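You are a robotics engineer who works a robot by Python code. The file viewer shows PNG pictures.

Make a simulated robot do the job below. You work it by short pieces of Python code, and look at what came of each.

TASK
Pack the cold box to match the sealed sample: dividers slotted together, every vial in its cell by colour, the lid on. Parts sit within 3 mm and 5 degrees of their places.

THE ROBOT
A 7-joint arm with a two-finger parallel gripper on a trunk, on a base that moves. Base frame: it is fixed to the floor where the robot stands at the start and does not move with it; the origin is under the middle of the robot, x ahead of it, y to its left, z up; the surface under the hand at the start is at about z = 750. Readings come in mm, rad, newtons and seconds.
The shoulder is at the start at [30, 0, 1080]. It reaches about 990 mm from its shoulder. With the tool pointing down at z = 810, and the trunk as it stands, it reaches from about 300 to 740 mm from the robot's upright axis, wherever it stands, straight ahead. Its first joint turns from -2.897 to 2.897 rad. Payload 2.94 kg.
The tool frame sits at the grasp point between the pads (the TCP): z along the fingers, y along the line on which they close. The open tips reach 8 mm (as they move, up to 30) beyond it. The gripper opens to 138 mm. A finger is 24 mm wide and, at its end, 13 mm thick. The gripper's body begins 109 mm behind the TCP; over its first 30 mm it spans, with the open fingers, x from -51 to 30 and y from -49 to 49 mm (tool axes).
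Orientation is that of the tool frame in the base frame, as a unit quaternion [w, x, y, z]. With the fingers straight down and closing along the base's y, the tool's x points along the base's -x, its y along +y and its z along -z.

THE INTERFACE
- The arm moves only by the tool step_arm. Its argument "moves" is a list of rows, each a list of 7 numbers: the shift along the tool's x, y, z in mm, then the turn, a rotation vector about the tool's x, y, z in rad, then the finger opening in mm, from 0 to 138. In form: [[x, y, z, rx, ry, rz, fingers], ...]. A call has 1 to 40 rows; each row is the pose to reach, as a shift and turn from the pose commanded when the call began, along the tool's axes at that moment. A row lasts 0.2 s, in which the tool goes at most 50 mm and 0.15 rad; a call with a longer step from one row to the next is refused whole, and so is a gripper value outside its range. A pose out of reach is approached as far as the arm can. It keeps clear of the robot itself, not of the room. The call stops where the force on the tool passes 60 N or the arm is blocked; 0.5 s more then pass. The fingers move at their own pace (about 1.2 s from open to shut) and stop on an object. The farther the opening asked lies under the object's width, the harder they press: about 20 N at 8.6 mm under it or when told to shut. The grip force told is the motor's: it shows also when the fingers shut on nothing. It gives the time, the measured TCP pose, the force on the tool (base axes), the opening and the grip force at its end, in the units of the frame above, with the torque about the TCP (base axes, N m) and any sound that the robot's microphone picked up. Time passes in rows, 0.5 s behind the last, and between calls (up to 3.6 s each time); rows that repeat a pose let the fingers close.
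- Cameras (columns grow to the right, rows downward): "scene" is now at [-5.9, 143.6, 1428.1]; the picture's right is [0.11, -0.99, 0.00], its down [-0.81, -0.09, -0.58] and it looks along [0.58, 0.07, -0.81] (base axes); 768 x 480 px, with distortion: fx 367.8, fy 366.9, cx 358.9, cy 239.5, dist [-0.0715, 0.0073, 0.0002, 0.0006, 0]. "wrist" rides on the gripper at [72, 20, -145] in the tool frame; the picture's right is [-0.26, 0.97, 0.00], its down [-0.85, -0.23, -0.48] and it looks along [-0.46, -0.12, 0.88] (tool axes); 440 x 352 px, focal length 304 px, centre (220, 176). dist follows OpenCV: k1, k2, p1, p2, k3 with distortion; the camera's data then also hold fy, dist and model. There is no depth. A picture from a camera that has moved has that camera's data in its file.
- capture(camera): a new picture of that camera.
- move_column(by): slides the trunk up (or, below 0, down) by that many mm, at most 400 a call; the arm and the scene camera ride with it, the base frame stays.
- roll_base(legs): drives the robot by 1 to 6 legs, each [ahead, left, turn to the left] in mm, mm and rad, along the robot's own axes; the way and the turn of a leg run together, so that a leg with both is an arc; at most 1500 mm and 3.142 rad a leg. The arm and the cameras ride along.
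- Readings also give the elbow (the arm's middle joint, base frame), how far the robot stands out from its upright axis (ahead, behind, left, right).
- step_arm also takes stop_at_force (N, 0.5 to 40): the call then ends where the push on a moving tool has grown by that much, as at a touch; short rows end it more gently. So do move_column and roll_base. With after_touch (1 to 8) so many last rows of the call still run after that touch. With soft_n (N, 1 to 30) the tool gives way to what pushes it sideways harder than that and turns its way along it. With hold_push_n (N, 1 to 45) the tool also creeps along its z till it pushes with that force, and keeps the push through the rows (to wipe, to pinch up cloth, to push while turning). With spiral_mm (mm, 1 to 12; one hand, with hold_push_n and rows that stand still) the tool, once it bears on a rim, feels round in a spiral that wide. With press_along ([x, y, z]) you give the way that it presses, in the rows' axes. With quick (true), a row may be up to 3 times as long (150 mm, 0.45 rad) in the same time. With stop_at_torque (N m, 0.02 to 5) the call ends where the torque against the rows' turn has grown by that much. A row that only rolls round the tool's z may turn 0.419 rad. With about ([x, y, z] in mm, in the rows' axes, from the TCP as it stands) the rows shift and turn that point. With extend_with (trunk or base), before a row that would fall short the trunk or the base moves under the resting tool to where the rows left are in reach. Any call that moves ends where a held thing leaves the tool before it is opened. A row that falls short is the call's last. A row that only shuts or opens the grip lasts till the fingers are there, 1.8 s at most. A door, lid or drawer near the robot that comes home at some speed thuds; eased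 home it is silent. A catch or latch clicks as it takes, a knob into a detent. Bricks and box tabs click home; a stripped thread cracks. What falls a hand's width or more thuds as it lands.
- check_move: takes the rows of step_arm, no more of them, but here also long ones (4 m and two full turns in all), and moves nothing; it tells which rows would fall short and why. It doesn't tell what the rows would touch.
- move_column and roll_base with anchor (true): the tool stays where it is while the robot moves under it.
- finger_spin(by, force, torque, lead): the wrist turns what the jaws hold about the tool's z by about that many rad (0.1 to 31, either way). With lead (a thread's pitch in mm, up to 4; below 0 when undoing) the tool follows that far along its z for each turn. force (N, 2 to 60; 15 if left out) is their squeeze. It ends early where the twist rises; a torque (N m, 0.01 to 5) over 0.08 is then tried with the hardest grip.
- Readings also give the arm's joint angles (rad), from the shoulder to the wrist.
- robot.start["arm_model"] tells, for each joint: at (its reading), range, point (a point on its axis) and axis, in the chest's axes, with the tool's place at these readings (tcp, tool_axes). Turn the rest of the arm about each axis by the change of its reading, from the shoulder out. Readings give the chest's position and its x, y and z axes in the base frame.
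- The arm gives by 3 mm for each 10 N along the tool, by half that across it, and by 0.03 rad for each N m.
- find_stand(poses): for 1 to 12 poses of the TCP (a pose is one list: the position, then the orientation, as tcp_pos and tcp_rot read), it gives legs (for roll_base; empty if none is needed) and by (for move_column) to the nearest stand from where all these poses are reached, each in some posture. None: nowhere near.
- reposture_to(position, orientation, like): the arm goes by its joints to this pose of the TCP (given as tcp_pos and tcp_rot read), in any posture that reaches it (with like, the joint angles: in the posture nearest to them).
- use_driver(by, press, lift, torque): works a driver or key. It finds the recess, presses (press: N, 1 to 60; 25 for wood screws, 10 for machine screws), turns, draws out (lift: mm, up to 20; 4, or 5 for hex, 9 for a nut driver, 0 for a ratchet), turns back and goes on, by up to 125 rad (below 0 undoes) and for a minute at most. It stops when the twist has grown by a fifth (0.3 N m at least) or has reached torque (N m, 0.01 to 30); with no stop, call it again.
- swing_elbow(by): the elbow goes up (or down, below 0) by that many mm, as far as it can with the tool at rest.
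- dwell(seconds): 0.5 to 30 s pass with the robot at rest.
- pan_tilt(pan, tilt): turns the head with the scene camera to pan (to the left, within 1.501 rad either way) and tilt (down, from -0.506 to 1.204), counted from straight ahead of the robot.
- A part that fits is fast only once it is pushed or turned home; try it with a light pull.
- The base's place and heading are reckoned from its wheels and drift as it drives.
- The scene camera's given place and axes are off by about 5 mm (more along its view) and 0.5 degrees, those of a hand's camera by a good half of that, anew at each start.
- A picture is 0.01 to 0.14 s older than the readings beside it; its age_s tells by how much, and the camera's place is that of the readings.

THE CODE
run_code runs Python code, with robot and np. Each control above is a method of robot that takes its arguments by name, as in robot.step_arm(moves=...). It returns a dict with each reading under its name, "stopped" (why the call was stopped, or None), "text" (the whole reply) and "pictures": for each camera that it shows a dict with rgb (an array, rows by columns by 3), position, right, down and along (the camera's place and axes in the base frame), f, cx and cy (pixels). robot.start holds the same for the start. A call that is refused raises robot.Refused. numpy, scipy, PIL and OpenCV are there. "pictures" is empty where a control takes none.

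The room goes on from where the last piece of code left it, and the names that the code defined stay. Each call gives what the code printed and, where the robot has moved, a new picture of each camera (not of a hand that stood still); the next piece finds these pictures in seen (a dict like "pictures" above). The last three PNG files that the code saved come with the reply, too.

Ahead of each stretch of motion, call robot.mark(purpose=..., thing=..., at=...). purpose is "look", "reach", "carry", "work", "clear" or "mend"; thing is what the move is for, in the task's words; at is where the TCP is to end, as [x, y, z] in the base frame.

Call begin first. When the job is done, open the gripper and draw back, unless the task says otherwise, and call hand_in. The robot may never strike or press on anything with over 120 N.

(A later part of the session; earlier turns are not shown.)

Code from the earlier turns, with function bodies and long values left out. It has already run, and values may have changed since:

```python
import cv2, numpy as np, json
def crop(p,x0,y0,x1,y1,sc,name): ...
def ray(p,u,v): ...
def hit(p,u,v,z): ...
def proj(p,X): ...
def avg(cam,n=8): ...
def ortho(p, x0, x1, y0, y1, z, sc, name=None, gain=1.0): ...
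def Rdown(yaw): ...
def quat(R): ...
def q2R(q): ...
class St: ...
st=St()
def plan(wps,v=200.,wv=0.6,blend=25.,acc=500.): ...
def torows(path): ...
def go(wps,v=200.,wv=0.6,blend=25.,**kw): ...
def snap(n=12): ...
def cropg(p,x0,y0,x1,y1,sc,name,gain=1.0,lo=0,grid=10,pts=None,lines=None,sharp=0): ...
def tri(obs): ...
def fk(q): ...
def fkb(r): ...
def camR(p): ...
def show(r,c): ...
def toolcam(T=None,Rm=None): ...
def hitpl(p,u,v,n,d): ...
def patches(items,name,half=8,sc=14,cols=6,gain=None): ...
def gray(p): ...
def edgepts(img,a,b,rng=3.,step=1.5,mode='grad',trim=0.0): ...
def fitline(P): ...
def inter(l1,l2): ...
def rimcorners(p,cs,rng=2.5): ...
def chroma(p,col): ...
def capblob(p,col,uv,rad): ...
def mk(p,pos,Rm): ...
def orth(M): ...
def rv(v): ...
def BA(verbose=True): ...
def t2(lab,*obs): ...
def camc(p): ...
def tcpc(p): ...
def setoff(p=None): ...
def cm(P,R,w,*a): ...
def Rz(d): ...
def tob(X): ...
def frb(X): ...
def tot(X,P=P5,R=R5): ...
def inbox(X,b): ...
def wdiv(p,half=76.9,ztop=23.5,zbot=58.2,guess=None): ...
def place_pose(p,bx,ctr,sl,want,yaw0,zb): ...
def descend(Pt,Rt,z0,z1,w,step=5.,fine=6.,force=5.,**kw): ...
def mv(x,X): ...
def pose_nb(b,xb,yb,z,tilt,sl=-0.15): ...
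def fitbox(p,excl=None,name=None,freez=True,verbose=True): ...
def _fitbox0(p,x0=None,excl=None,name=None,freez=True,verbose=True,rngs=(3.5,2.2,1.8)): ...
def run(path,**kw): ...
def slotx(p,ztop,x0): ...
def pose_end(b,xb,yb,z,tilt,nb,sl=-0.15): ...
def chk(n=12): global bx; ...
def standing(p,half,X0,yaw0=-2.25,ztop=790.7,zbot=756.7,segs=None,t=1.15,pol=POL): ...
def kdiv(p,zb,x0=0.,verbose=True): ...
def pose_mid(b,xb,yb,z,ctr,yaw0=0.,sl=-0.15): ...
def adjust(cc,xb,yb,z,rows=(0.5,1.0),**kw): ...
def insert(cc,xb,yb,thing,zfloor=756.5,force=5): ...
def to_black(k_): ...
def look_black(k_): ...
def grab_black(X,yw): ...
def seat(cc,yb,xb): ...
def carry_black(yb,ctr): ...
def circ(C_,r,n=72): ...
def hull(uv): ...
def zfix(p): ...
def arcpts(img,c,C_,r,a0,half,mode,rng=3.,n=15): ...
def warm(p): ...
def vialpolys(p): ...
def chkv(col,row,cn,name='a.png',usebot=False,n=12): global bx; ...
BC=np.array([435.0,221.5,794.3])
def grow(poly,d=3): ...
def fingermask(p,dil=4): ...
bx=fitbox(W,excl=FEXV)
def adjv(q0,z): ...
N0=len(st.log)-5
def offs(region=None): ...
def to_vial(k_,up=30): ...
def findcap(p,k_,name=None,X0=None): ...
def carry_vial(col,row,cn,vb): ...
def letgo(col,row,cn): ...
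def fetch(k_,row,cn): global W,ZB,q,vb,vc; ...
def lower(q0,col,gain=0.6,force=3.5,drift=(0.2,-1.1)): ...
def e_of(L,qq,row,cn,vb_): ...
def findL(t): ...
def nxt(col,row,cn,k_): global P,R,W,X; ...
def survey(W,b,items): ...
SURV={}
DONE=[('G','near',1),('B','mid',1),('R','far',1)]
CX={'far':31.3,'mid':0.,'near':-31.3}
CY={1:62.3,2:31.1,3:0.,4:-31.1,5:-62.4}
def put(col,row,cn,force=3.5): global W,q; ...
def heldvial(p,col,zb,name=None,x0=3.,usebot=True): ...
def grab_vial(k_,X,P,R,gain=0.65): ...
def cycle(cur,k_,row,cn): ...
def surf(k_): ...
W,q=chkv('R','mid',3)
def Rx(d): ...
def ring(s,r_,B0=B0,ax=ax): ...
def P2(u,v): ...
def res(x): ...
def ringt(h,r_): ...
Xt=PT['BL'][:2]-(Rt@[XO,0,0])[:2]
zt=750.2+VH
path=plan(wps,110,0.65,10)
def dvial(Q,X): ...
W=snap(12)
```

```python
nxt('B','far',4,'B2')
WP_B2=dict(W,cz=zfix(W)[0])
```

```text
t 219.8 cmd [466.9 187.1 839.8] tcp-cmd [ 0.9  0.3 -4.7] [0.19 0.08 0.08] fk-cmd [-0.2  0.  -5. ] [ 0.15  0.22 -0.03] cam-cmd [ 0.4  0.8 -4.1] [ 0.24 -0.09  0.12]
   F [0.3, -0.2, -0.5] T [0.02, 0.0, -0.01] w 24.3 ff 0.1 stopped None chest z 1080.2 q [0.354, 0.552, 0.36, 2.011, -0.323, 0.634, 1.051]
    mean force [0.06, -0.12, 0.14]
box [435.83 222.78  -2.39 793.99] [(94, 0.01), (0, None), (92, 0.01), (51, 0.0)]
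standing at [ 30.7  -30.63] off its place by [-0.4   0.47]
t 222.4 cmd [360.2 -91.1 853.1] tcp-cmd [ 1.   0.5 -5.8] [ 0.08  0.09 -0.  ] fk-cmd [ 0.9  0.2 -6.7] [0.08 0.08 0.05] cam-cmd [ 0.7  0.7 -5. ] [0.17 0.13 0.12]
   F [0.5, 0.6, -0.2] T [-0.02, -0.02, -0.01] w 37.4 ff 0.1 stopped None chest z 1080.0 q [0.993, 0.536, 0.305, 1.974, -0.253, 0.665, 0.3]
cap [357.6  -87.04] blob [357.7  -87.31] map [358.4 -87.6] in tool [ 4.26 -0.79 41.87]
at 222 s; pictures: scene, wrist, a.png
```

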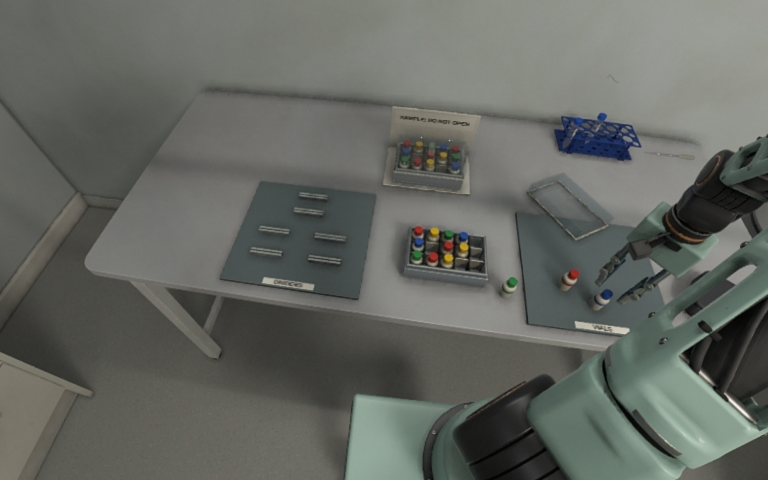

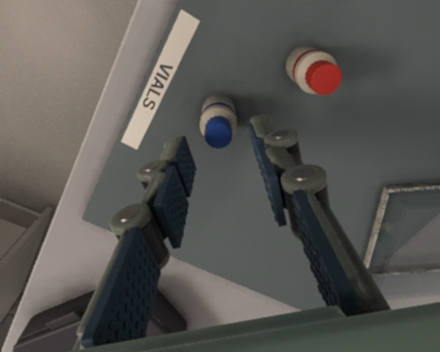

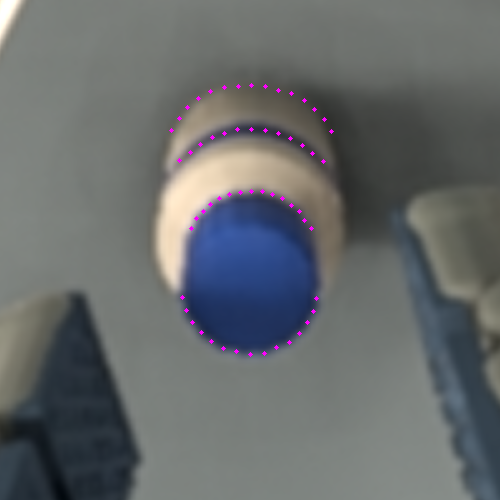

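```python
S5=avg('scene',24)
fetch('B2','near',5);survey(W,bx,DONE)
```

```text
t 224.0 cmd [359.7 -91.3 839.6] tcp-cmd [-0.6  0.  -5.3] [ 0.08  0.09 -0.  ] fk-cmd [ 0.   1.5 -5. ] [0.1  0.09 0.19] cam-cmd [-0.3  1.5 -4.4] [0.12 0.14 0.01]
   F [-1.3, -1.3, 0.9] T [0.0, 0.02, -0.01] w 17.6 ff 17.0 stopped None chest z 1080.0 q [0.984, 0.557, 0.293, 1.983, -0.262, 0.635, 0.305]
    mean force [0.2, -0.15, -0.66]
held: cap [ 3.53 -0.13] bottom [ 3.21 -0.5 ] zb 78.3 [(15, -0.55), (15, -0.26), (15, -0.13), (15, 0.17)]
t 226.7 cmd [402.7 157.3 888.4] tcp-cmd [ 1.2  1.7 -4.1] [0.15 0.02 0.09] fk-cmd [ 0.3 -0.  -4.2] [ 0.06 -0.07  0.09] cam-cmd [ 1.  -0.4 -3.6] [ 0.22 -0.04  0.22]
   F [0.6, -0.4, -0.3] T [0.02, 0.02, 0.01] w 17.6 ff 17.0 stopped None chest z 1079.7 q [0.569, 0.326, 0.478, 2.199, -0.248, 0.663, 0.913]
box [436.65 221.83  -2.26 795.42] [(79, 0.0), (0, None), (91, 0.1), (1, 0.0)]
held: cap [ 3.76 -0.2 ] bottom [ 1.92 -0.28] zb 78.3 [(15, -0.1), (15, -0.27), (15, 0.08)]
offset from cell: by grasp [ -0.92  -0.87 805.1 ] by now [  0.14  -1.62 805.11] cap [ -1.21  -0.2  853.1 ]
survey {('far', 2): ([1.2, -0.0], 26), ('near', 3): ([0.4, 0.6], 10), ('mid', 3): ([1.0, 0.9], 17), ('far', 3): ([-0.4, 0.3], 24), ('mid', 4): ([1.2, 0.3], 19), ('far', 4): ([-0.0, 0.7], 25)}
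at 227 s; pictures: scene, wrist, b.png, a.png
```

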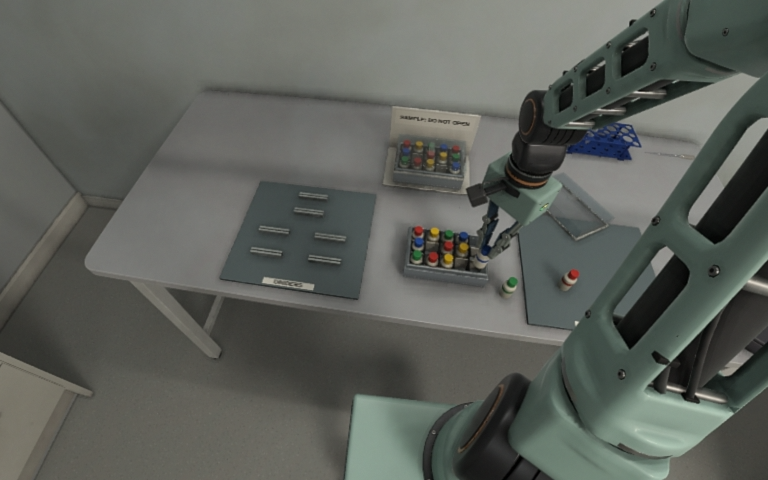

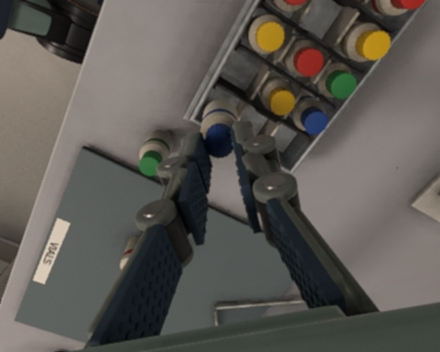

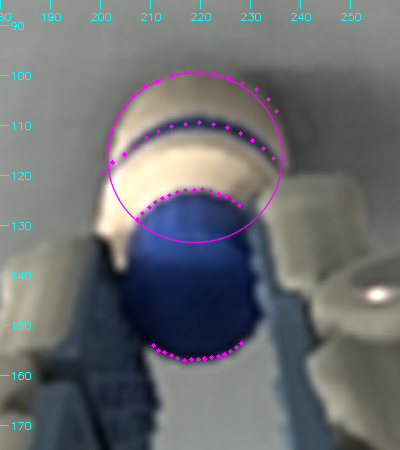

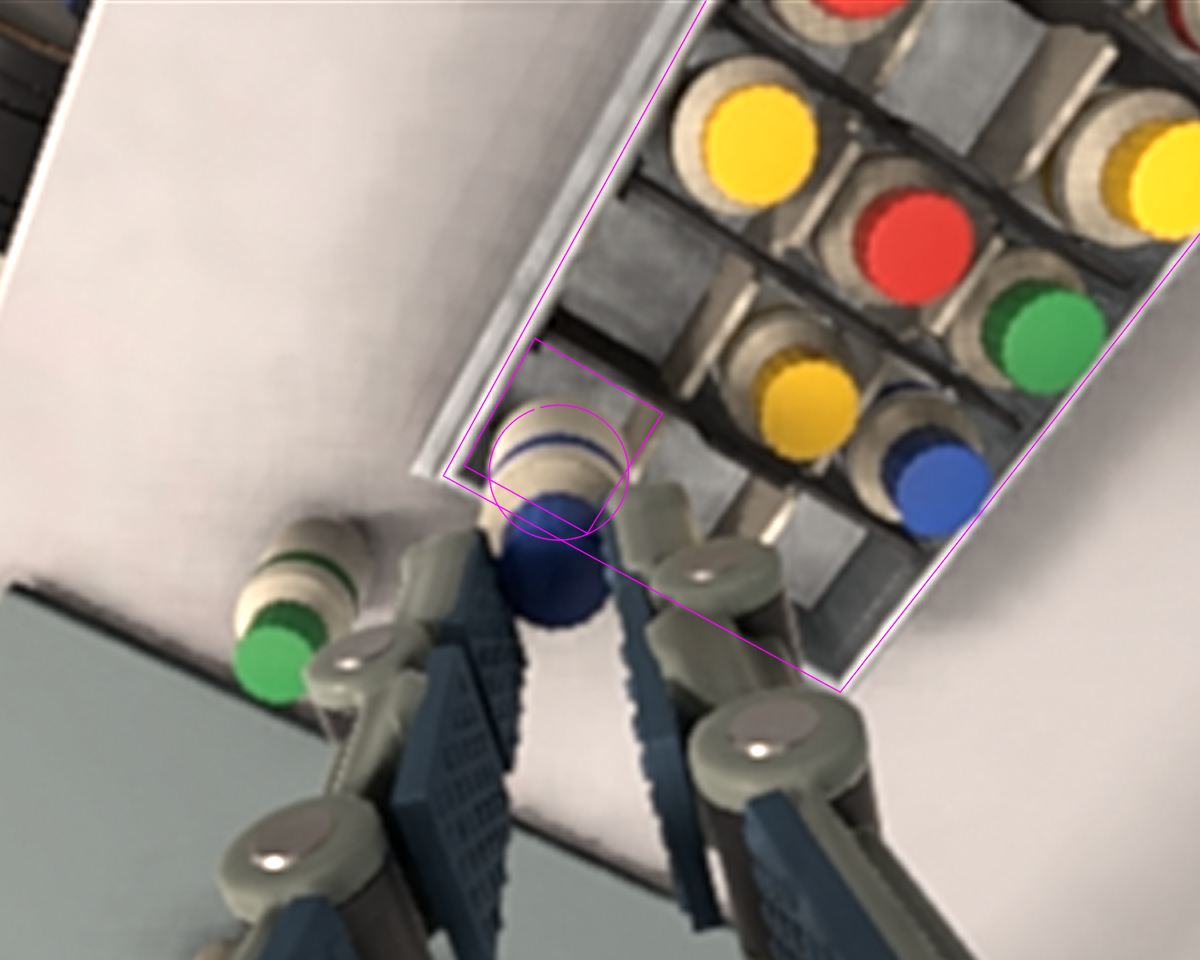

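```python
ok=put('B','near',5)
```

```text
correction [0.4  0.76 0.  ] drift [0.2  0.13]
STOP: stopped in row 14: the force on the tool changed by as much as was asked; the commanded pose now lies on the row's line, as far along as the tool got
t 230.0 cmd [403.1 158.1 839. ] tcp-cmd [-0.4  1.3 -4.3] [0.15 0.02 0.09] fk-cmd [-0.2  1.5 -4.5] [ 0.15 -0.07  0.18] cam-cmd [ 0.5  0.8 -3.1] [ 0.17 -0.01  0.13]
   F [0.2, 0.1, 0.5] T [-0.03, -0.02, 0.03] w 17.6 ff 17.2 stopped stopped in row 14: the force on the tool changed by as much as was asked; the commanded pose now lies on the row's line, as far along as the tool got chest z 1079.6 q [0.49, 0.443, 0.4, 2.22, -0.34, 0.532, 0.998]
    stopped in row 14 the force on the tool changed by as much as was asked; the commanded pose now lies on the row's line, as far along as the tool got
box [435.7  221.75  -2.62 795.72] [(78, 0.0), (0, None), (59, 0.01), (9, -0.02)]
held: cap [ 3.38 -0.33] bottom [ 2.9  -0.17] zb 78.3 [(15, -0.18), (15, -0.09), (12, 0.04)]
offset from cell: by grasp [  0.02   0.68 755.94] by now [  0.47   0.69 755.94] cap [ -0.07   1.03 803.94]
survey {('far', 2): ([1.0, -0.1], 31), ('near', 3): ([0.5, 0.2], 12), ('mid', 3): ([1.0, 0.6], 22), ('far', 3): ([-0.4, 0.3], 30), ('mid', 4): ([1.2, 0.2], 24), ('far', 4): ([0.1, 0.7], 31)}
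DOWN [0.04 0.62] [0.64 1.36]
at 230 s; pictures: scene, wrist, a.png
```

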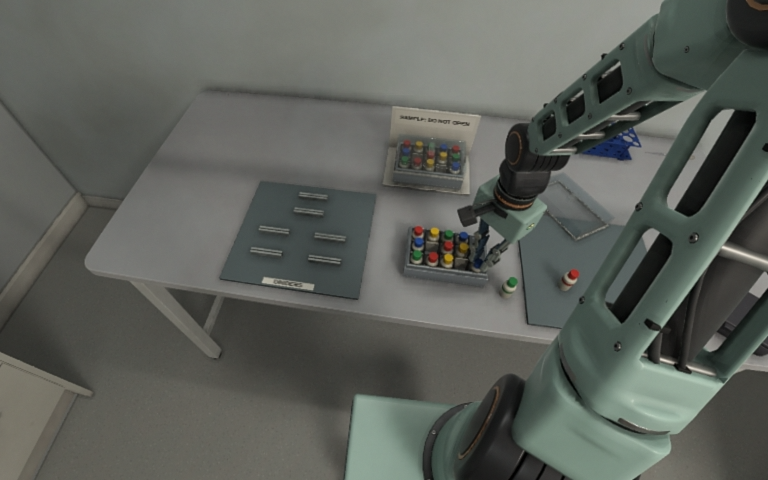

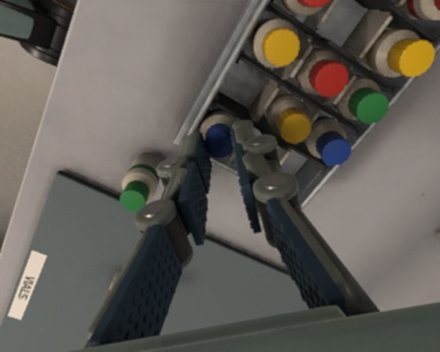

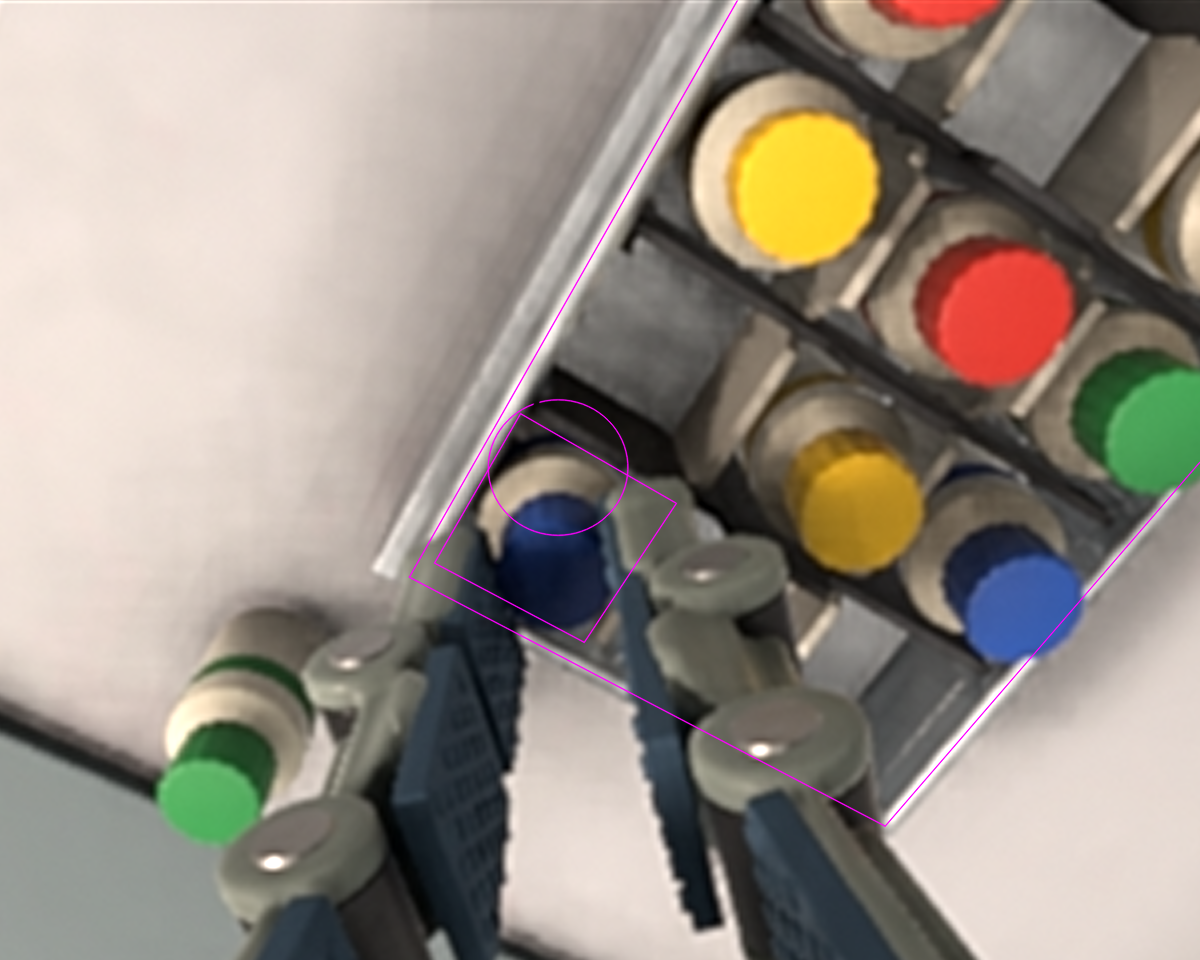

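```python
nxt('B','near',5,'G1')
WP_G1=dict(W,cz=zfix(W)[0])
```

```text
t 230.6 cmd [403.1 158.1 839. ] tcp-cmd [-0.6  1.3 -4.4] [0.15 0.02 0.09] fk-cmd [-0.2  1.5 -4.4] [ 0.15 -0.07  0.18] cam-cmd [ 0.3  0.8 -3.1] [0.17 0.01 0.13]
   F [0.8, 0.4, 0.8] T [-0.04, 0.0, 0.01] w 24.4 ff 0.0 stopped None chest z 1079.7 q [0.49, 0.443, 0.4, 2.22, -0.34, 0.532, 0.998]
    mean force [-0.23, 0.06, -0.19]
box [433.05 164.98  -2.6  795.76] [(66, -0.01), (0, None), (54, 0.01), (0, None)]
standing at [-31.2  -62.47] off its place by [-0.1  -0.27]
t 232.3 cmd [371.9  91.9 846.2] tcp-cmd [-0.1  0.4 -4.3] [0.04 0.09 0.01] fk-cmd [ 0.3 -0.  -4.3] [0.04 0.01 0.01] cam-cmd [ 1.2  0.2 -4.5] [0.14 0.03 0.01]
   F [0.2, 0.6, -0.3] T [-0.03, 0.01, 0.02] w 37.7 ff 0.0 stopped None chest z 1079.7 q [0.674, 0.393, 0.379, 2.265, -0.291, 0.524, 0.761]
cap [369.66  95.45] blob [369.53  95.66] map [369.5  95.8] in tool [ 4.58 -0.95 42.77]
at 232 s; pictures: scene, wrist, a.png
```

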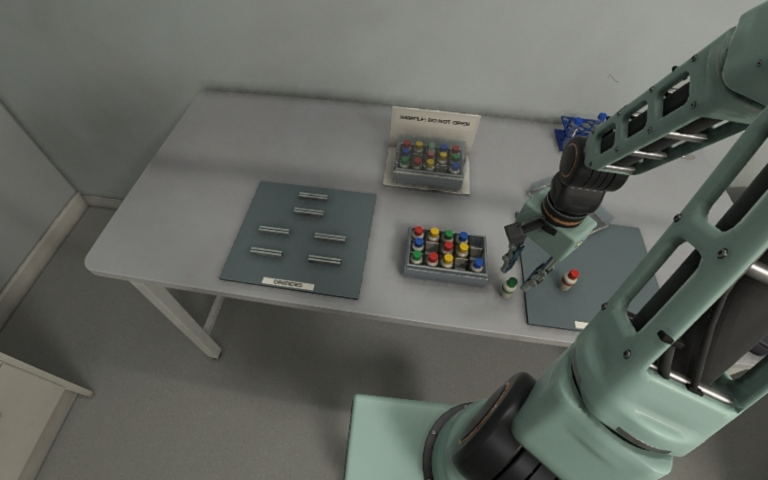

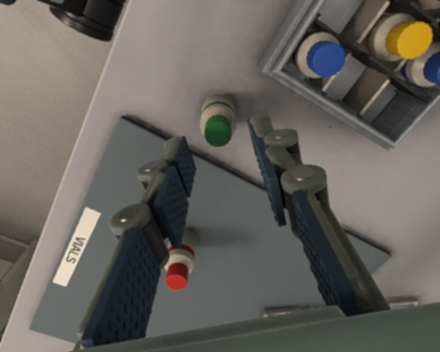

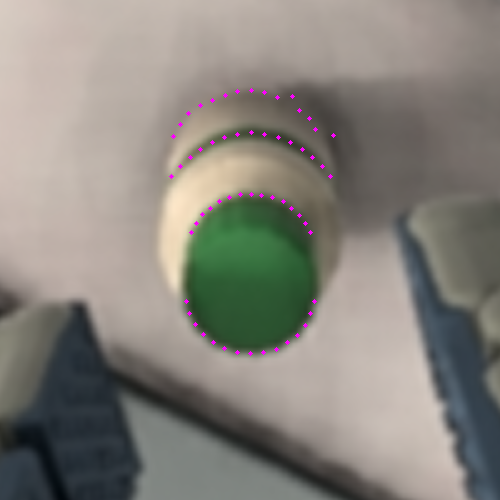

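```python
fetch('G1','mid',5);survey(W,bx,DONE)
for k_,v in SURV.items(): print(k_,np.round(np.median([o for o,ob in v if ob<22] or [[9,9]],0),1),len(v))
```

```text
t 234.2 cmd [371.2  91.7 831.8] tcp-cmd [-0.6 -0.3 -6.2] [0.04 0.09 0.01] fk-cmd [-0.4  0.2 -5.5] [ 0.04  0.05 -0.1 ] cam-cmd [ 1.1  1.4 -4.9] [-0.03  0.21 -0.05]
   F [-0.1, -0.6, 0.3] T [-0.01, 0.0, 0.01] w 17.7 ff 19.0 stopped None chest z 1079.7 q [0.648, 0.431, 0.349, 2.272, -0.319, 0.48, 0.787]
    mean force [0.69, -0.02, 0.14]
held: cap [ 4.13 -0.12] bottom [ 3.34 -0.37] zb 76.2 [(15, -0.89), (15, -0.15), (15, -0.08), (15, 0.19)]
t 236.3 cmd [433.7 155.6 885.7] tcp-cmd [-1.   0.5 -4.2] [ 0.1  -0.05  0.15] fk-cmd [-0.8 -0.6 -5. ] [ 0.08 -0.1   0.08] cam-cmd [-0.5  0.2 -5.5] [0.13 0.02 0.13]
   F [0.5, -0.1, 0.1] T [-0.01, -0.02, 0.01] w 17.7 ff 18.2 stopped None chest z 1079.7 q [0.534, 0.4, 0.459, 2.098, -0.276, 0.698, 0.937]
box [435.13 222.11  -2.28 793.65] [(70, -0.0), (0, None), (70, -0.01), (15, 0.09)]
held: cap [4.74 0.04] bottom [ 1.99 -0.45] zb 76.2 [(15, -0.16), (15, -0.46), (15, 0.06)]
offset from cell: by grasp [ -1.53  -1.25 804.54] by now [ -0.63  -2.26 804.54] cap [ -2.22   0.13 852.54]
survey {('mid', 3): ([0.8, 0.8], 10), ('far', 3): ([-0.6, 0.3], 17), ('mid', 4): ([1.2, 0.2], 12), ('far', 4): ([-0.3, 0.6], 19), ('near', 5): ([-0.6, 1.8], 15)}
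('near', 1) [-0.3  1.2] 5
('mid', 1) [ 0.8 -0.1] 7
('far', 1) [-0.5  2.4] 10
('near', 2) [-1.  -0.4] 6
('far', 2) [ 1.  -0.4] 10
('near', 3) [ 0.1 -0. ] 9
('mid', 3) [0.8 0.6] 8
('far', 3) [-0.6  0.1] 6
('mid', 4) [0.9 0. ] 5
('far', 4) [-0.3  0.6] 3
('near', 5) [-0.6  1.8] 1
at 236 s; pictures: scene, wrist, b.png, a.png
```

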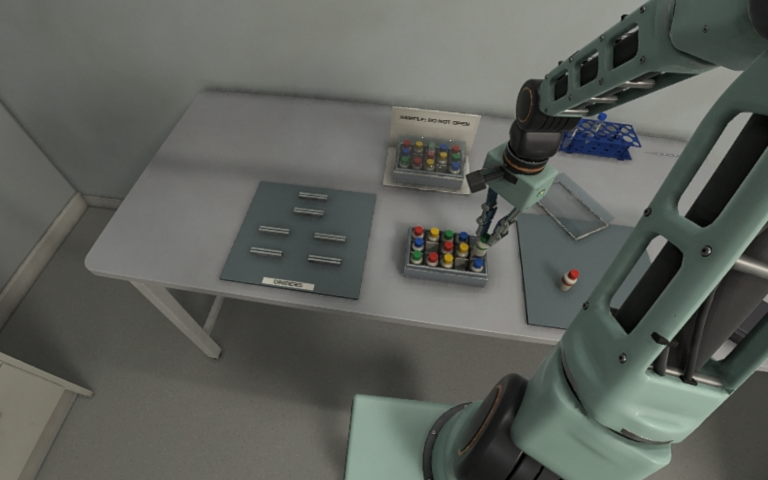

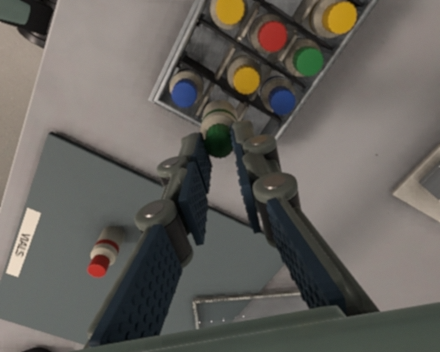

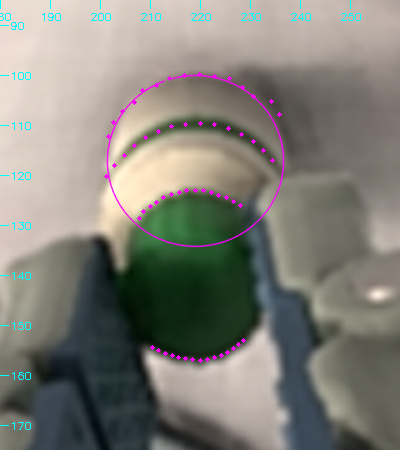

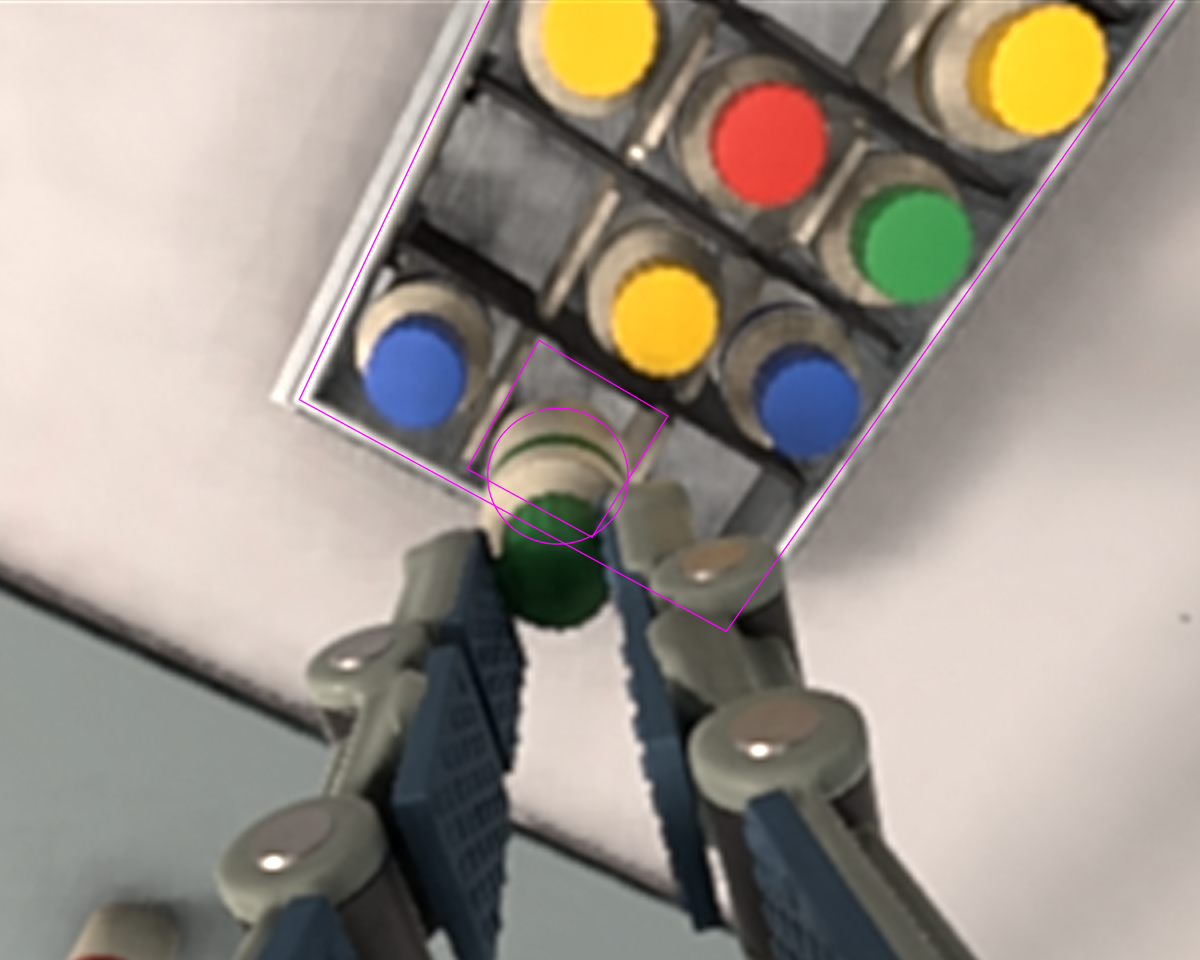

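```python
print(CX,CY)
_fitbox1=fitbox
def fitbox(p,excl=None,name=None,freez=True,verbose=True):
    b=_fitbox1(p,excl,name,freez,verbose)
    if abs(b[1]-BC[1])>3:   # no short wall in sight: slide the fit back along the box
        u=Rz(b[2])@[0,1,0];b=np.array(b,float);b[:2]+=u[:2]*(222.0-b[1])/u[1];print('no short wall seen; y taken as 222')
    return b
ok=put('G','mid',5)
```

```text
{'far': 31.3, 'mid': 0.0, 'near': -31.3} {1: 62.3, 2: 31.1, 3: 0.0, 4: -31.1, 5: -62.4}
correction [0.8  0.98 0.  ] drift [0.44 0.37]
STOP: stopped in row 14: the force on the tool changed by as much as was asked; the commanded pose now lies on the row's line, as far along as the tool got
t 239.5 cmd [434.5 156.6 839.2] tcp-cmd [ 0.1 -0.1 -5.5] [ 0.1  -0.05  0.15] fk-cmd [-0.7 -0.5 -5. ] [-0.01 -0.12  0.14] cam-cmd [-1.2 -0.4 -4.4] [ 0.01 -0.07  0.2 ]
   F [-0.6, -0.4, 0.2] T [-0.02, 0.04, -0.05] w 17.7 ff 18.6 stopped stopped in row 14: the force on the tool changed by as much as was asked; the commanded pose now lies on the row's line, as far along as the tool got chest z 1079.7 q [0.469, 0.501, 0.391, 2.115, -0.347, 0.583, 1.0]
    stopped in row 14 the force on the tool changed by as much as was asked; the commanded pose now lies on the row's line, as far along as the tool got
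box [435.04 221.43  -2.21 795.36] [(85, -0.03), (0, None), (71, 0.0), (14, -0.0)]
held: cap [ 4.3  -0.07] bottom [ 2.14 -1.66] zb 76.2 [(15, -0.12), (15, -0.06), (13, 0.11)]
offset from cell: by grasp [ -1.04  -0.57 757.51] by now [ -1.1   -2.33 757.52] cap [ -1.58   0.51 805.51]
survey {('far', 2): ([0.8, -0.3], 24), ('mid', 3): ([0.8, 0.7], 12), ('far', 3): ([-0.6, 0.2], 22), ('far', 4): ([-0.4, 0.5], 23), ('near', 5): ([-0.6, 1.7], 19)}
DOWN [-0.26  0.44] [-0.55  0.12]
at 240 s; pictures: scene, wrist, a.png
```

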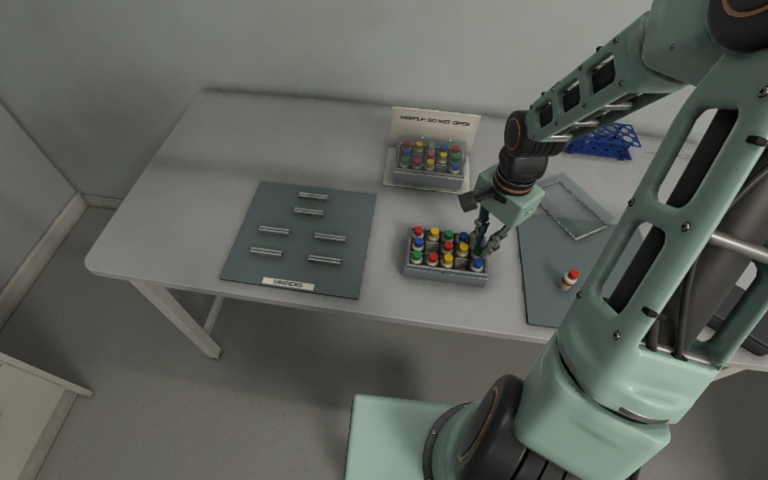

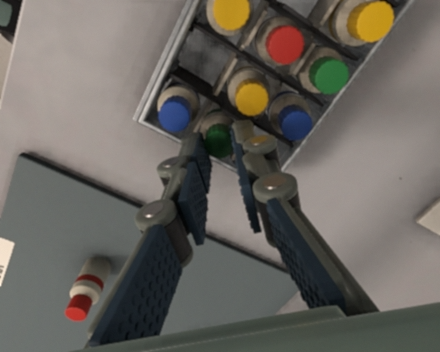

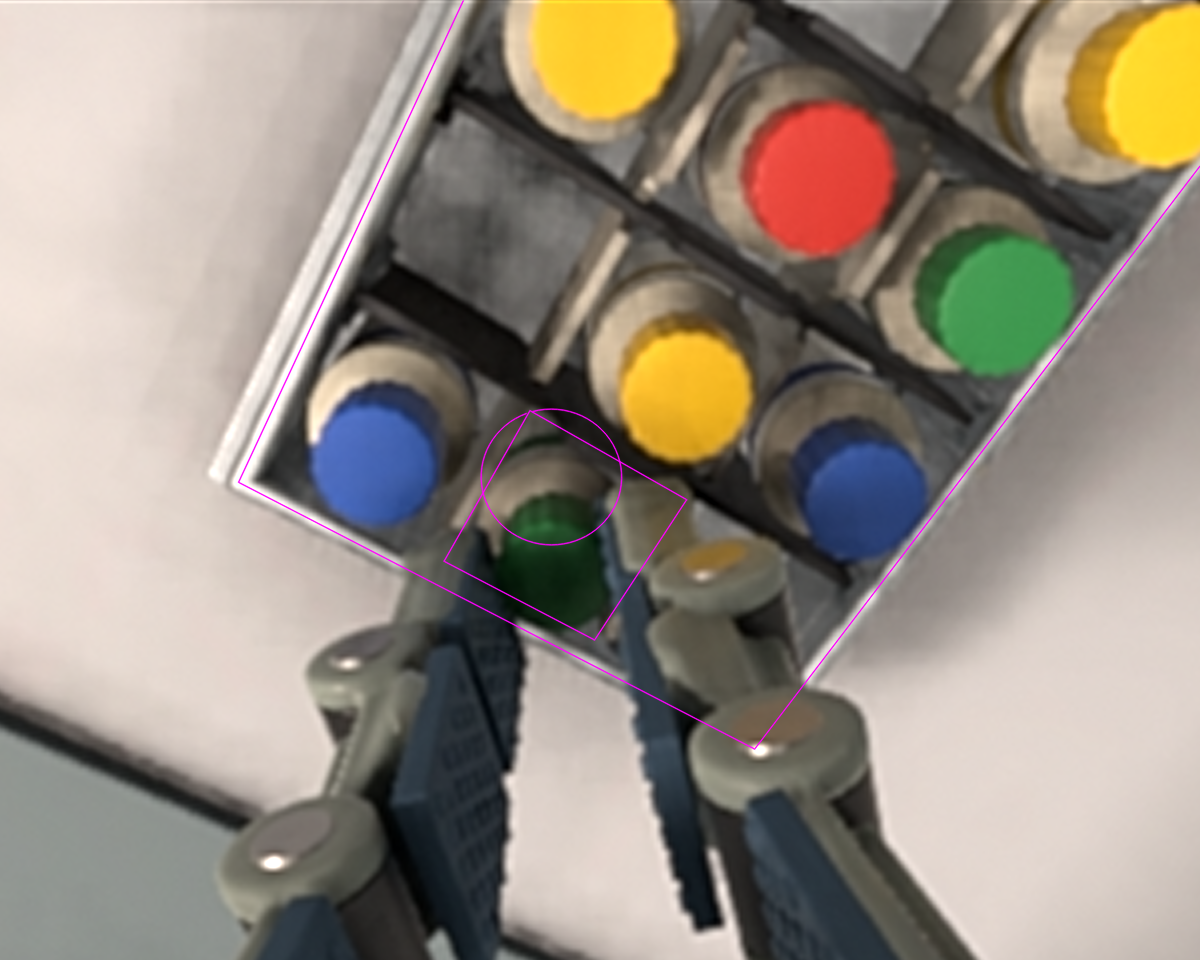

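```python
nxt('G','mid',5,'R1')
WP_R1=dict(W,cz=zfix(W)[0])
```

```text
t 240.1 cmd [434.5 156.6 839.2] tcp-cmd [ 1.2 -0.7 -4.7] [ 0.1  -0.05  0.15] fk-cmd [-1.1  0.1 -5.6] [0.04 0.05 0.14] cam-cmd [ 1.2 -1.1 -4.4] [ 0.09 -0.01  0.19]
   F [0.6, -0.9, -0.4] T [0.0, -0.01, 0.0] w 24.4 ff 0.0 stopped None chest z 1079.7 q [0.468, 0.503, 0.391, 2.114, -0.346, 0.585, 1.0]
    mean force [0.03, 0.27, 0.42]
box [436.53 220.64  -2.23 795.23] [(83, -0.02), (0, None), (85, -0.09), (7, -0.01)]
standing at [ -0.42 -61.85] off its place by [-0.42  0.35]
t 242.4 cmd [398.9 -32.7 853.3] tcp-cmd [ 1.2 -1.1 -6.1] [ 0.36  0.05 -0.06] fk-cmd [ 0.6 -1.  -7.4] [ 0.3   0.06 -0.  ] cam-cmd [ 1.9 -1.7 -5.4] [0.36 0.11 0.01]
   F [0.2, 0.7, 0.4] T [-0.03, -0.02, -0.01] w 37.5 ff 0.1 stopped None chest z 1079.5 q [0.888, 0.538, 0.363, 1.986, -0.293, 0.668, 0.49]
cap [396.74 -29.39] blob [396.67 -29.42] map [396.7 -28.8] in tool [ 5.53 -0.61 41.53]
at 242 s; pictures: scene, wrist, a.png
```

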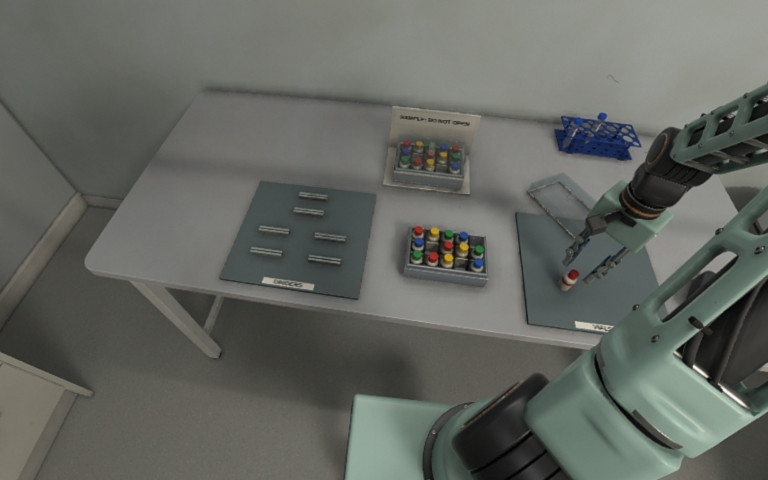

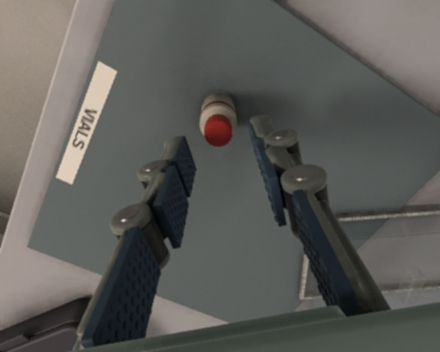

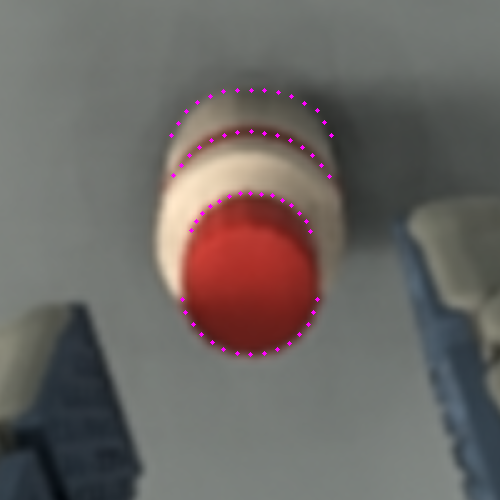

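```python
S6=avg('scene',24)
fetch('R1','far',5);survey(W,bx,DONE)
```

```text
t 244.2 cmd [398.  -32.2 840.2] tcp-cmd [ 0.5 -1.3 -6.5] [ 0.36  0.05 -0.06] fk-cmd [-0.8 -0.3 -7.3] [0.37 0.1  0.03] cam-cmd [ 0.4 -1.1 -6.4] [0.41 0.17 0.08]
   F [-0.1, 0.1, -0.3] T [-0.02, 0.02, 0.01] w 17.6 ff 15.7 stopped None chest z 1079.5 q [0.878, 0.56, 0.349, 1.998, -0.305, 0.635, 0.499]
    mean force [0.04, 0.55, 0.01]
held: cap [ 3.35 -0.09] bottom [ 2.61 -0.64] zb 76.9 [(15, -0.33), (15, -0.25), (15, -0.18), (15, 0.18)]
t 246.7 cmd [465.1 155.4 887.8] tcp-cmd [ 2.4 -0.2 -5.8] [ 0.37 -0.13  0.06] fk-cmd [ 2.8  0.3 -6.4] [ 0.33 -0.13  0.24] cam-cmd [ 1.5  0.9 -6.1] [ 0.32 -0.02  0.2 ]
   F [-0.7, -0.2, 0.6] T [0.0, 0.0, -0.01] w 17.6 ff 15.6 stopped None chest z 1079.3 q [0.492, 0.471, 0.438, 1.976, -0.281, 0.752, 0.939]
box [434.21 222.86  -2.2  794.13] [(53, 0.01), (0, None), (85, -0.09), (33, 0.02)]
held: cap [ 3.84 -0.21] bottom [ 1.12 -0.42] zb 76.9 [(15, -0.13), (15, -0.44), (15, 0.12)]
offset from cell: by grasp [  1.93   0.03 804.53] by now [  3.13  -0.88 804.53] cap [  1.38   1.07 852.54]
survey {('far', 3): ([-0.8, 0.3], 8), ('mid', 4): ([0.8, 0.4], 8), ('far', 4): ([-0.5, 0.5], 11), ('near', 5): ([-0.8, 1.7], 17), ('mid', 5): ([-0.7, 0.1], 15)}
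at 247 s; pictures: scene, wrist, b.png, a.png
```

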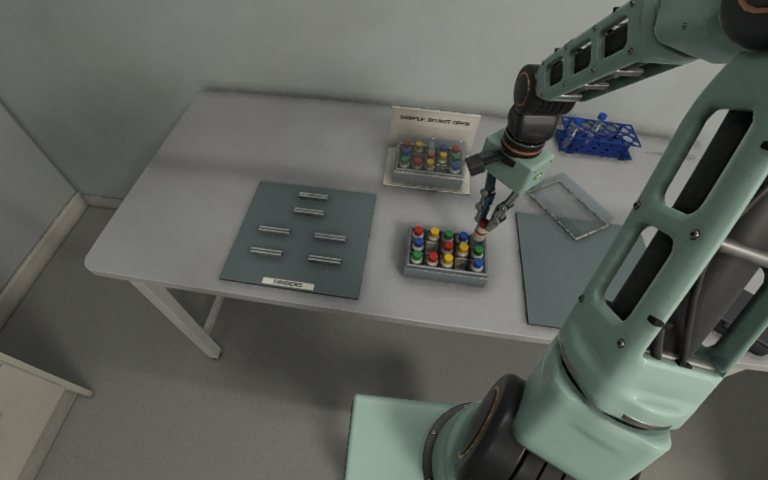

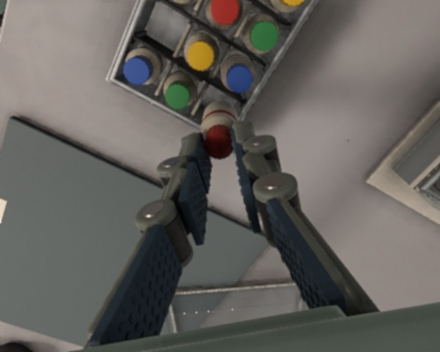

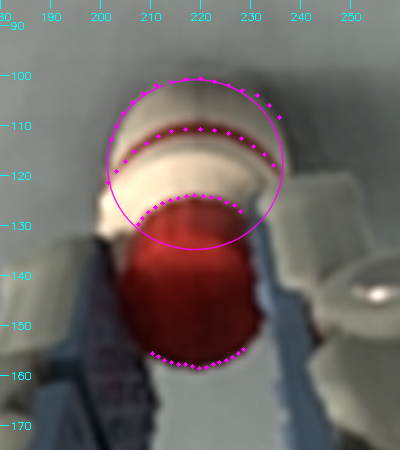

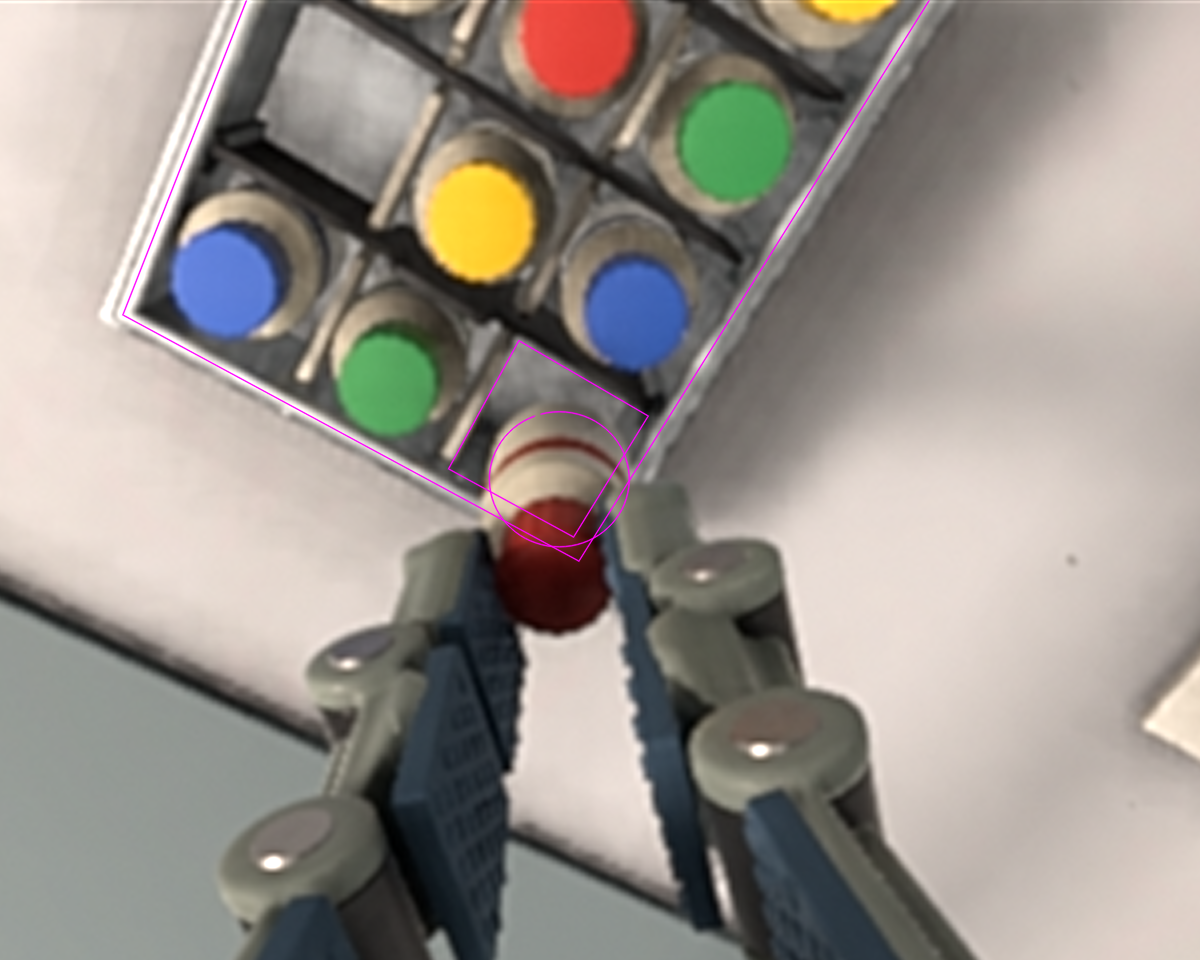

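```python
WH_R1=W
ok=put('R','far',5)
```

```text
correction [-0.99  0.34  0.  ] drift [-1.55 -0.17]
STOP: stopped in row 15: the force on the tool changed by as much as was asked; the commanded pose now lies on the row's line, as far along as the tool got
t 250.1 cmd [464.1 155.8 839.3] tcp-cmd [-0.1  1.  -5.2] [ 0.37 -0.13  0.06] fk-cmd [-0.6  1.7 -6.6] [ 0.33 -0.07  0.23] cam-cmd [-0.2  1.7 -6.4] [0.35 0.01 0.25]
   F [-0.5, 0.0, 1.0] T [0.02, 0.01, 0.04] w 17.6 ff 15.9 stopped stopped in row 15: the force on the tool changed by as much as was asked; the commanded pose now lies on the row's line, as far along as the tool got chest z 1079.3 q [0.459, 0.562, 0.401, 2.011, -0.353, 0.635, 1.002]
    stopped in row 15 the force on the tool changed by as much as was asked; the commanded pose now lies on the row's line, as far along as the tool got
box [435.58 222.61  -2.31 793.74] [(68, -0.0), (0, None), (82, -0.04), (26, -0.03)]
held: cap [ 3.32 -0.44] bottom [2.31 0.  ] zb 76.9 [(15, -0.07), (15, -0.08), (13, 0.03)]
offset from cell: by grasp [ -2.15   1.5  756.07] by now [ -1.49   1.74 756.07] cap [ -2.48   1.98 804.07]
survey {('far', 3): ([-0.7, 0.4], 12), ('mid', 4): ([0.8, 0.0], 10), ('near', 5): ([-0.7, 1.6], 21)}
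DOWN [2.84 1.13] [-0.19  2.43]
at 250 s; pictures: scene, wrist, a.png
```

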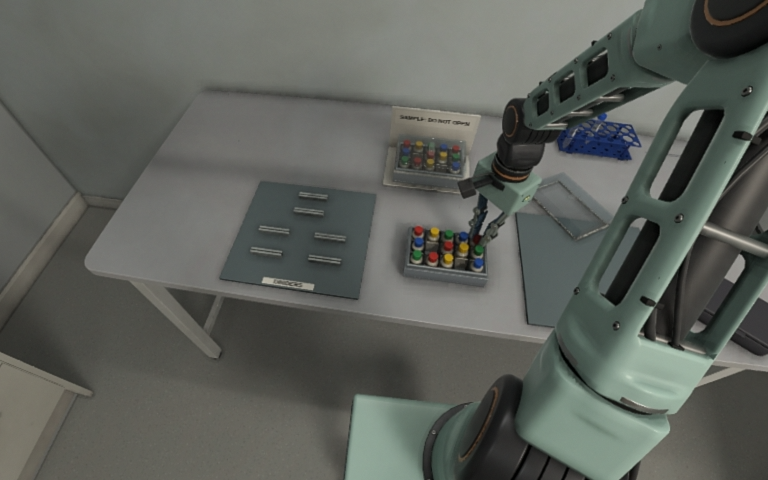

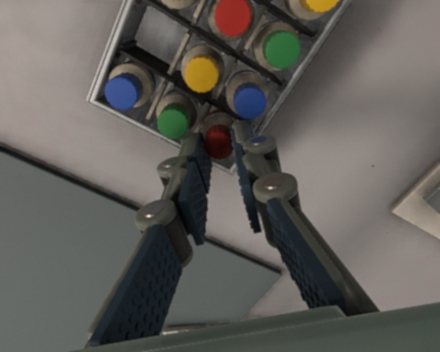

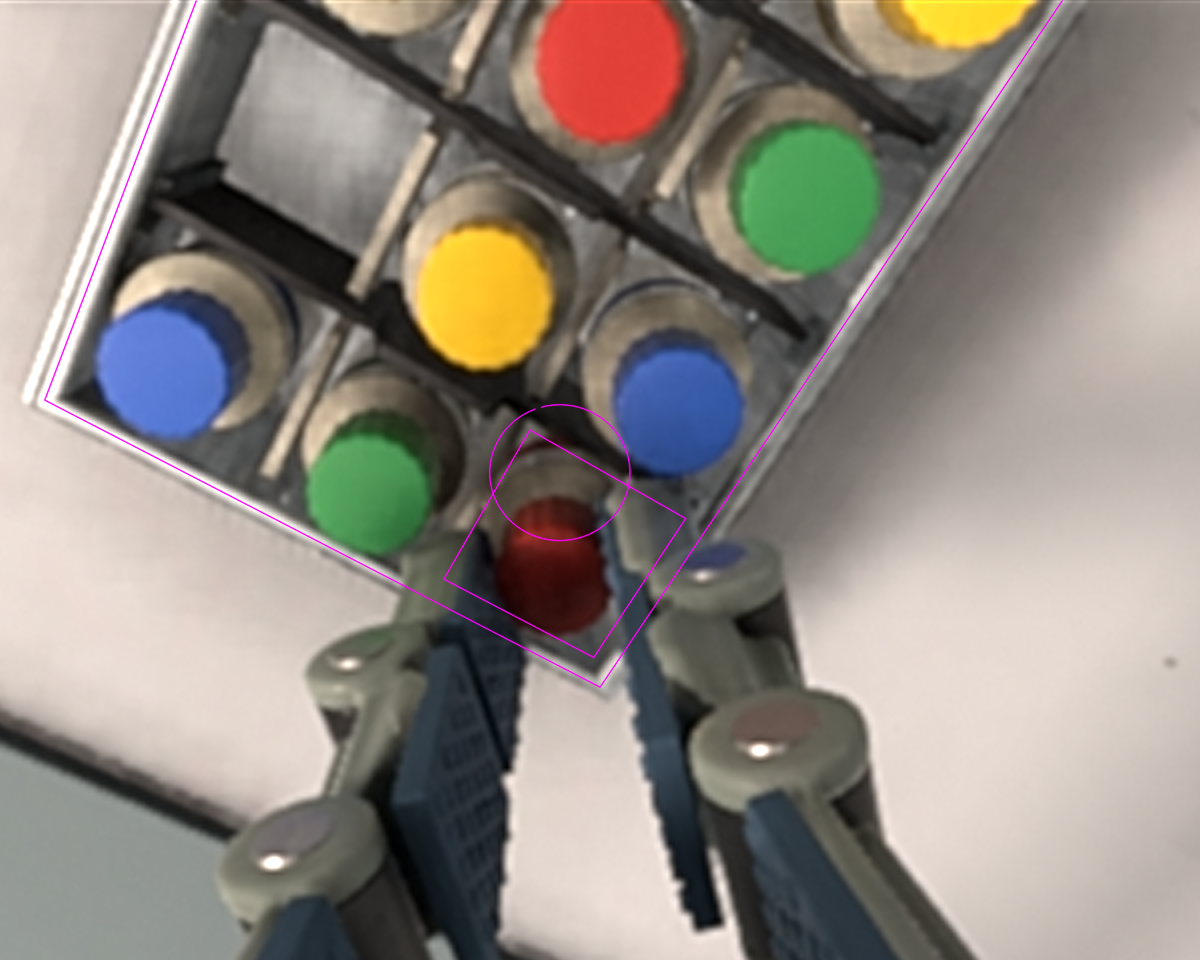

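```python
e=(Rz(bx[2])@(0.5*q[0]+0.25*q[1]+0.25*q[2]))[:2];d=np.r_[-0.6*e,0];print(e,d)
robot.mark(purpose="carry",thing="red vial",at=[float(x) for x in st.P+st.dP+d])
r=run([(st.P+0.5*d+[0,0,0.7],st.R,8),(st.P+d+[0,0,0.3],st.R,8),(st.P+d,st.R,8)],stop_at_force=4)
W,q=chkv('R','far',5);survey(W,bx,DONE[:-1])
```

```text
[-1.99990036  1.76360997] [ 1.19994021 -1.05816598  0.        ]
t 250.9 cmd [465.3 154.7 839.3] tcp-cmd [-1.4  0.5 -5.6] [ 0.37 -0.13  0.06] fk-cmd [-0.5  0.2 -6.1] [ 0.37 -0.07  0.18] cam-cmd [ 0.2 -0.4 -5. ] [0.48 0.05 0.21]
   F [-0.4, -0.3, -0.6] T [-0.02, -0.03, 0.0] w 17.6 ff 15.8 stopped None chest z 1079.3 q [0.464, 0.564, 0.401, 2.005, -0.351, 0.639, 0.995]
box [435.81 222.07  -2.32 794.48] [(63, -0.03), (0, None), (93, -0.01), (24, 0.01)]
held: cap [ 3.34 -0.34] bottom [ 2.12 -0.88] zb 76.9 [(15, -0.08), (15, -0.12), (15, 0.06)]
offset from cell: by grasp [ -0.87  -0.62 756.57] by now [ -0.69  -1.14 756.57] cap [ -1.1   -0.15 804.58]
survey {('far', 3): ([-0.7, 0.2], 12), ('mid', 4): ([0.8, 0.1], 9), ('near', 5): ([-0.7, 1.6], 20), ('mid', 5): ([-0.5, 0.1], 19)}
at 251 s; pictures: scene, wrist, a.png
```

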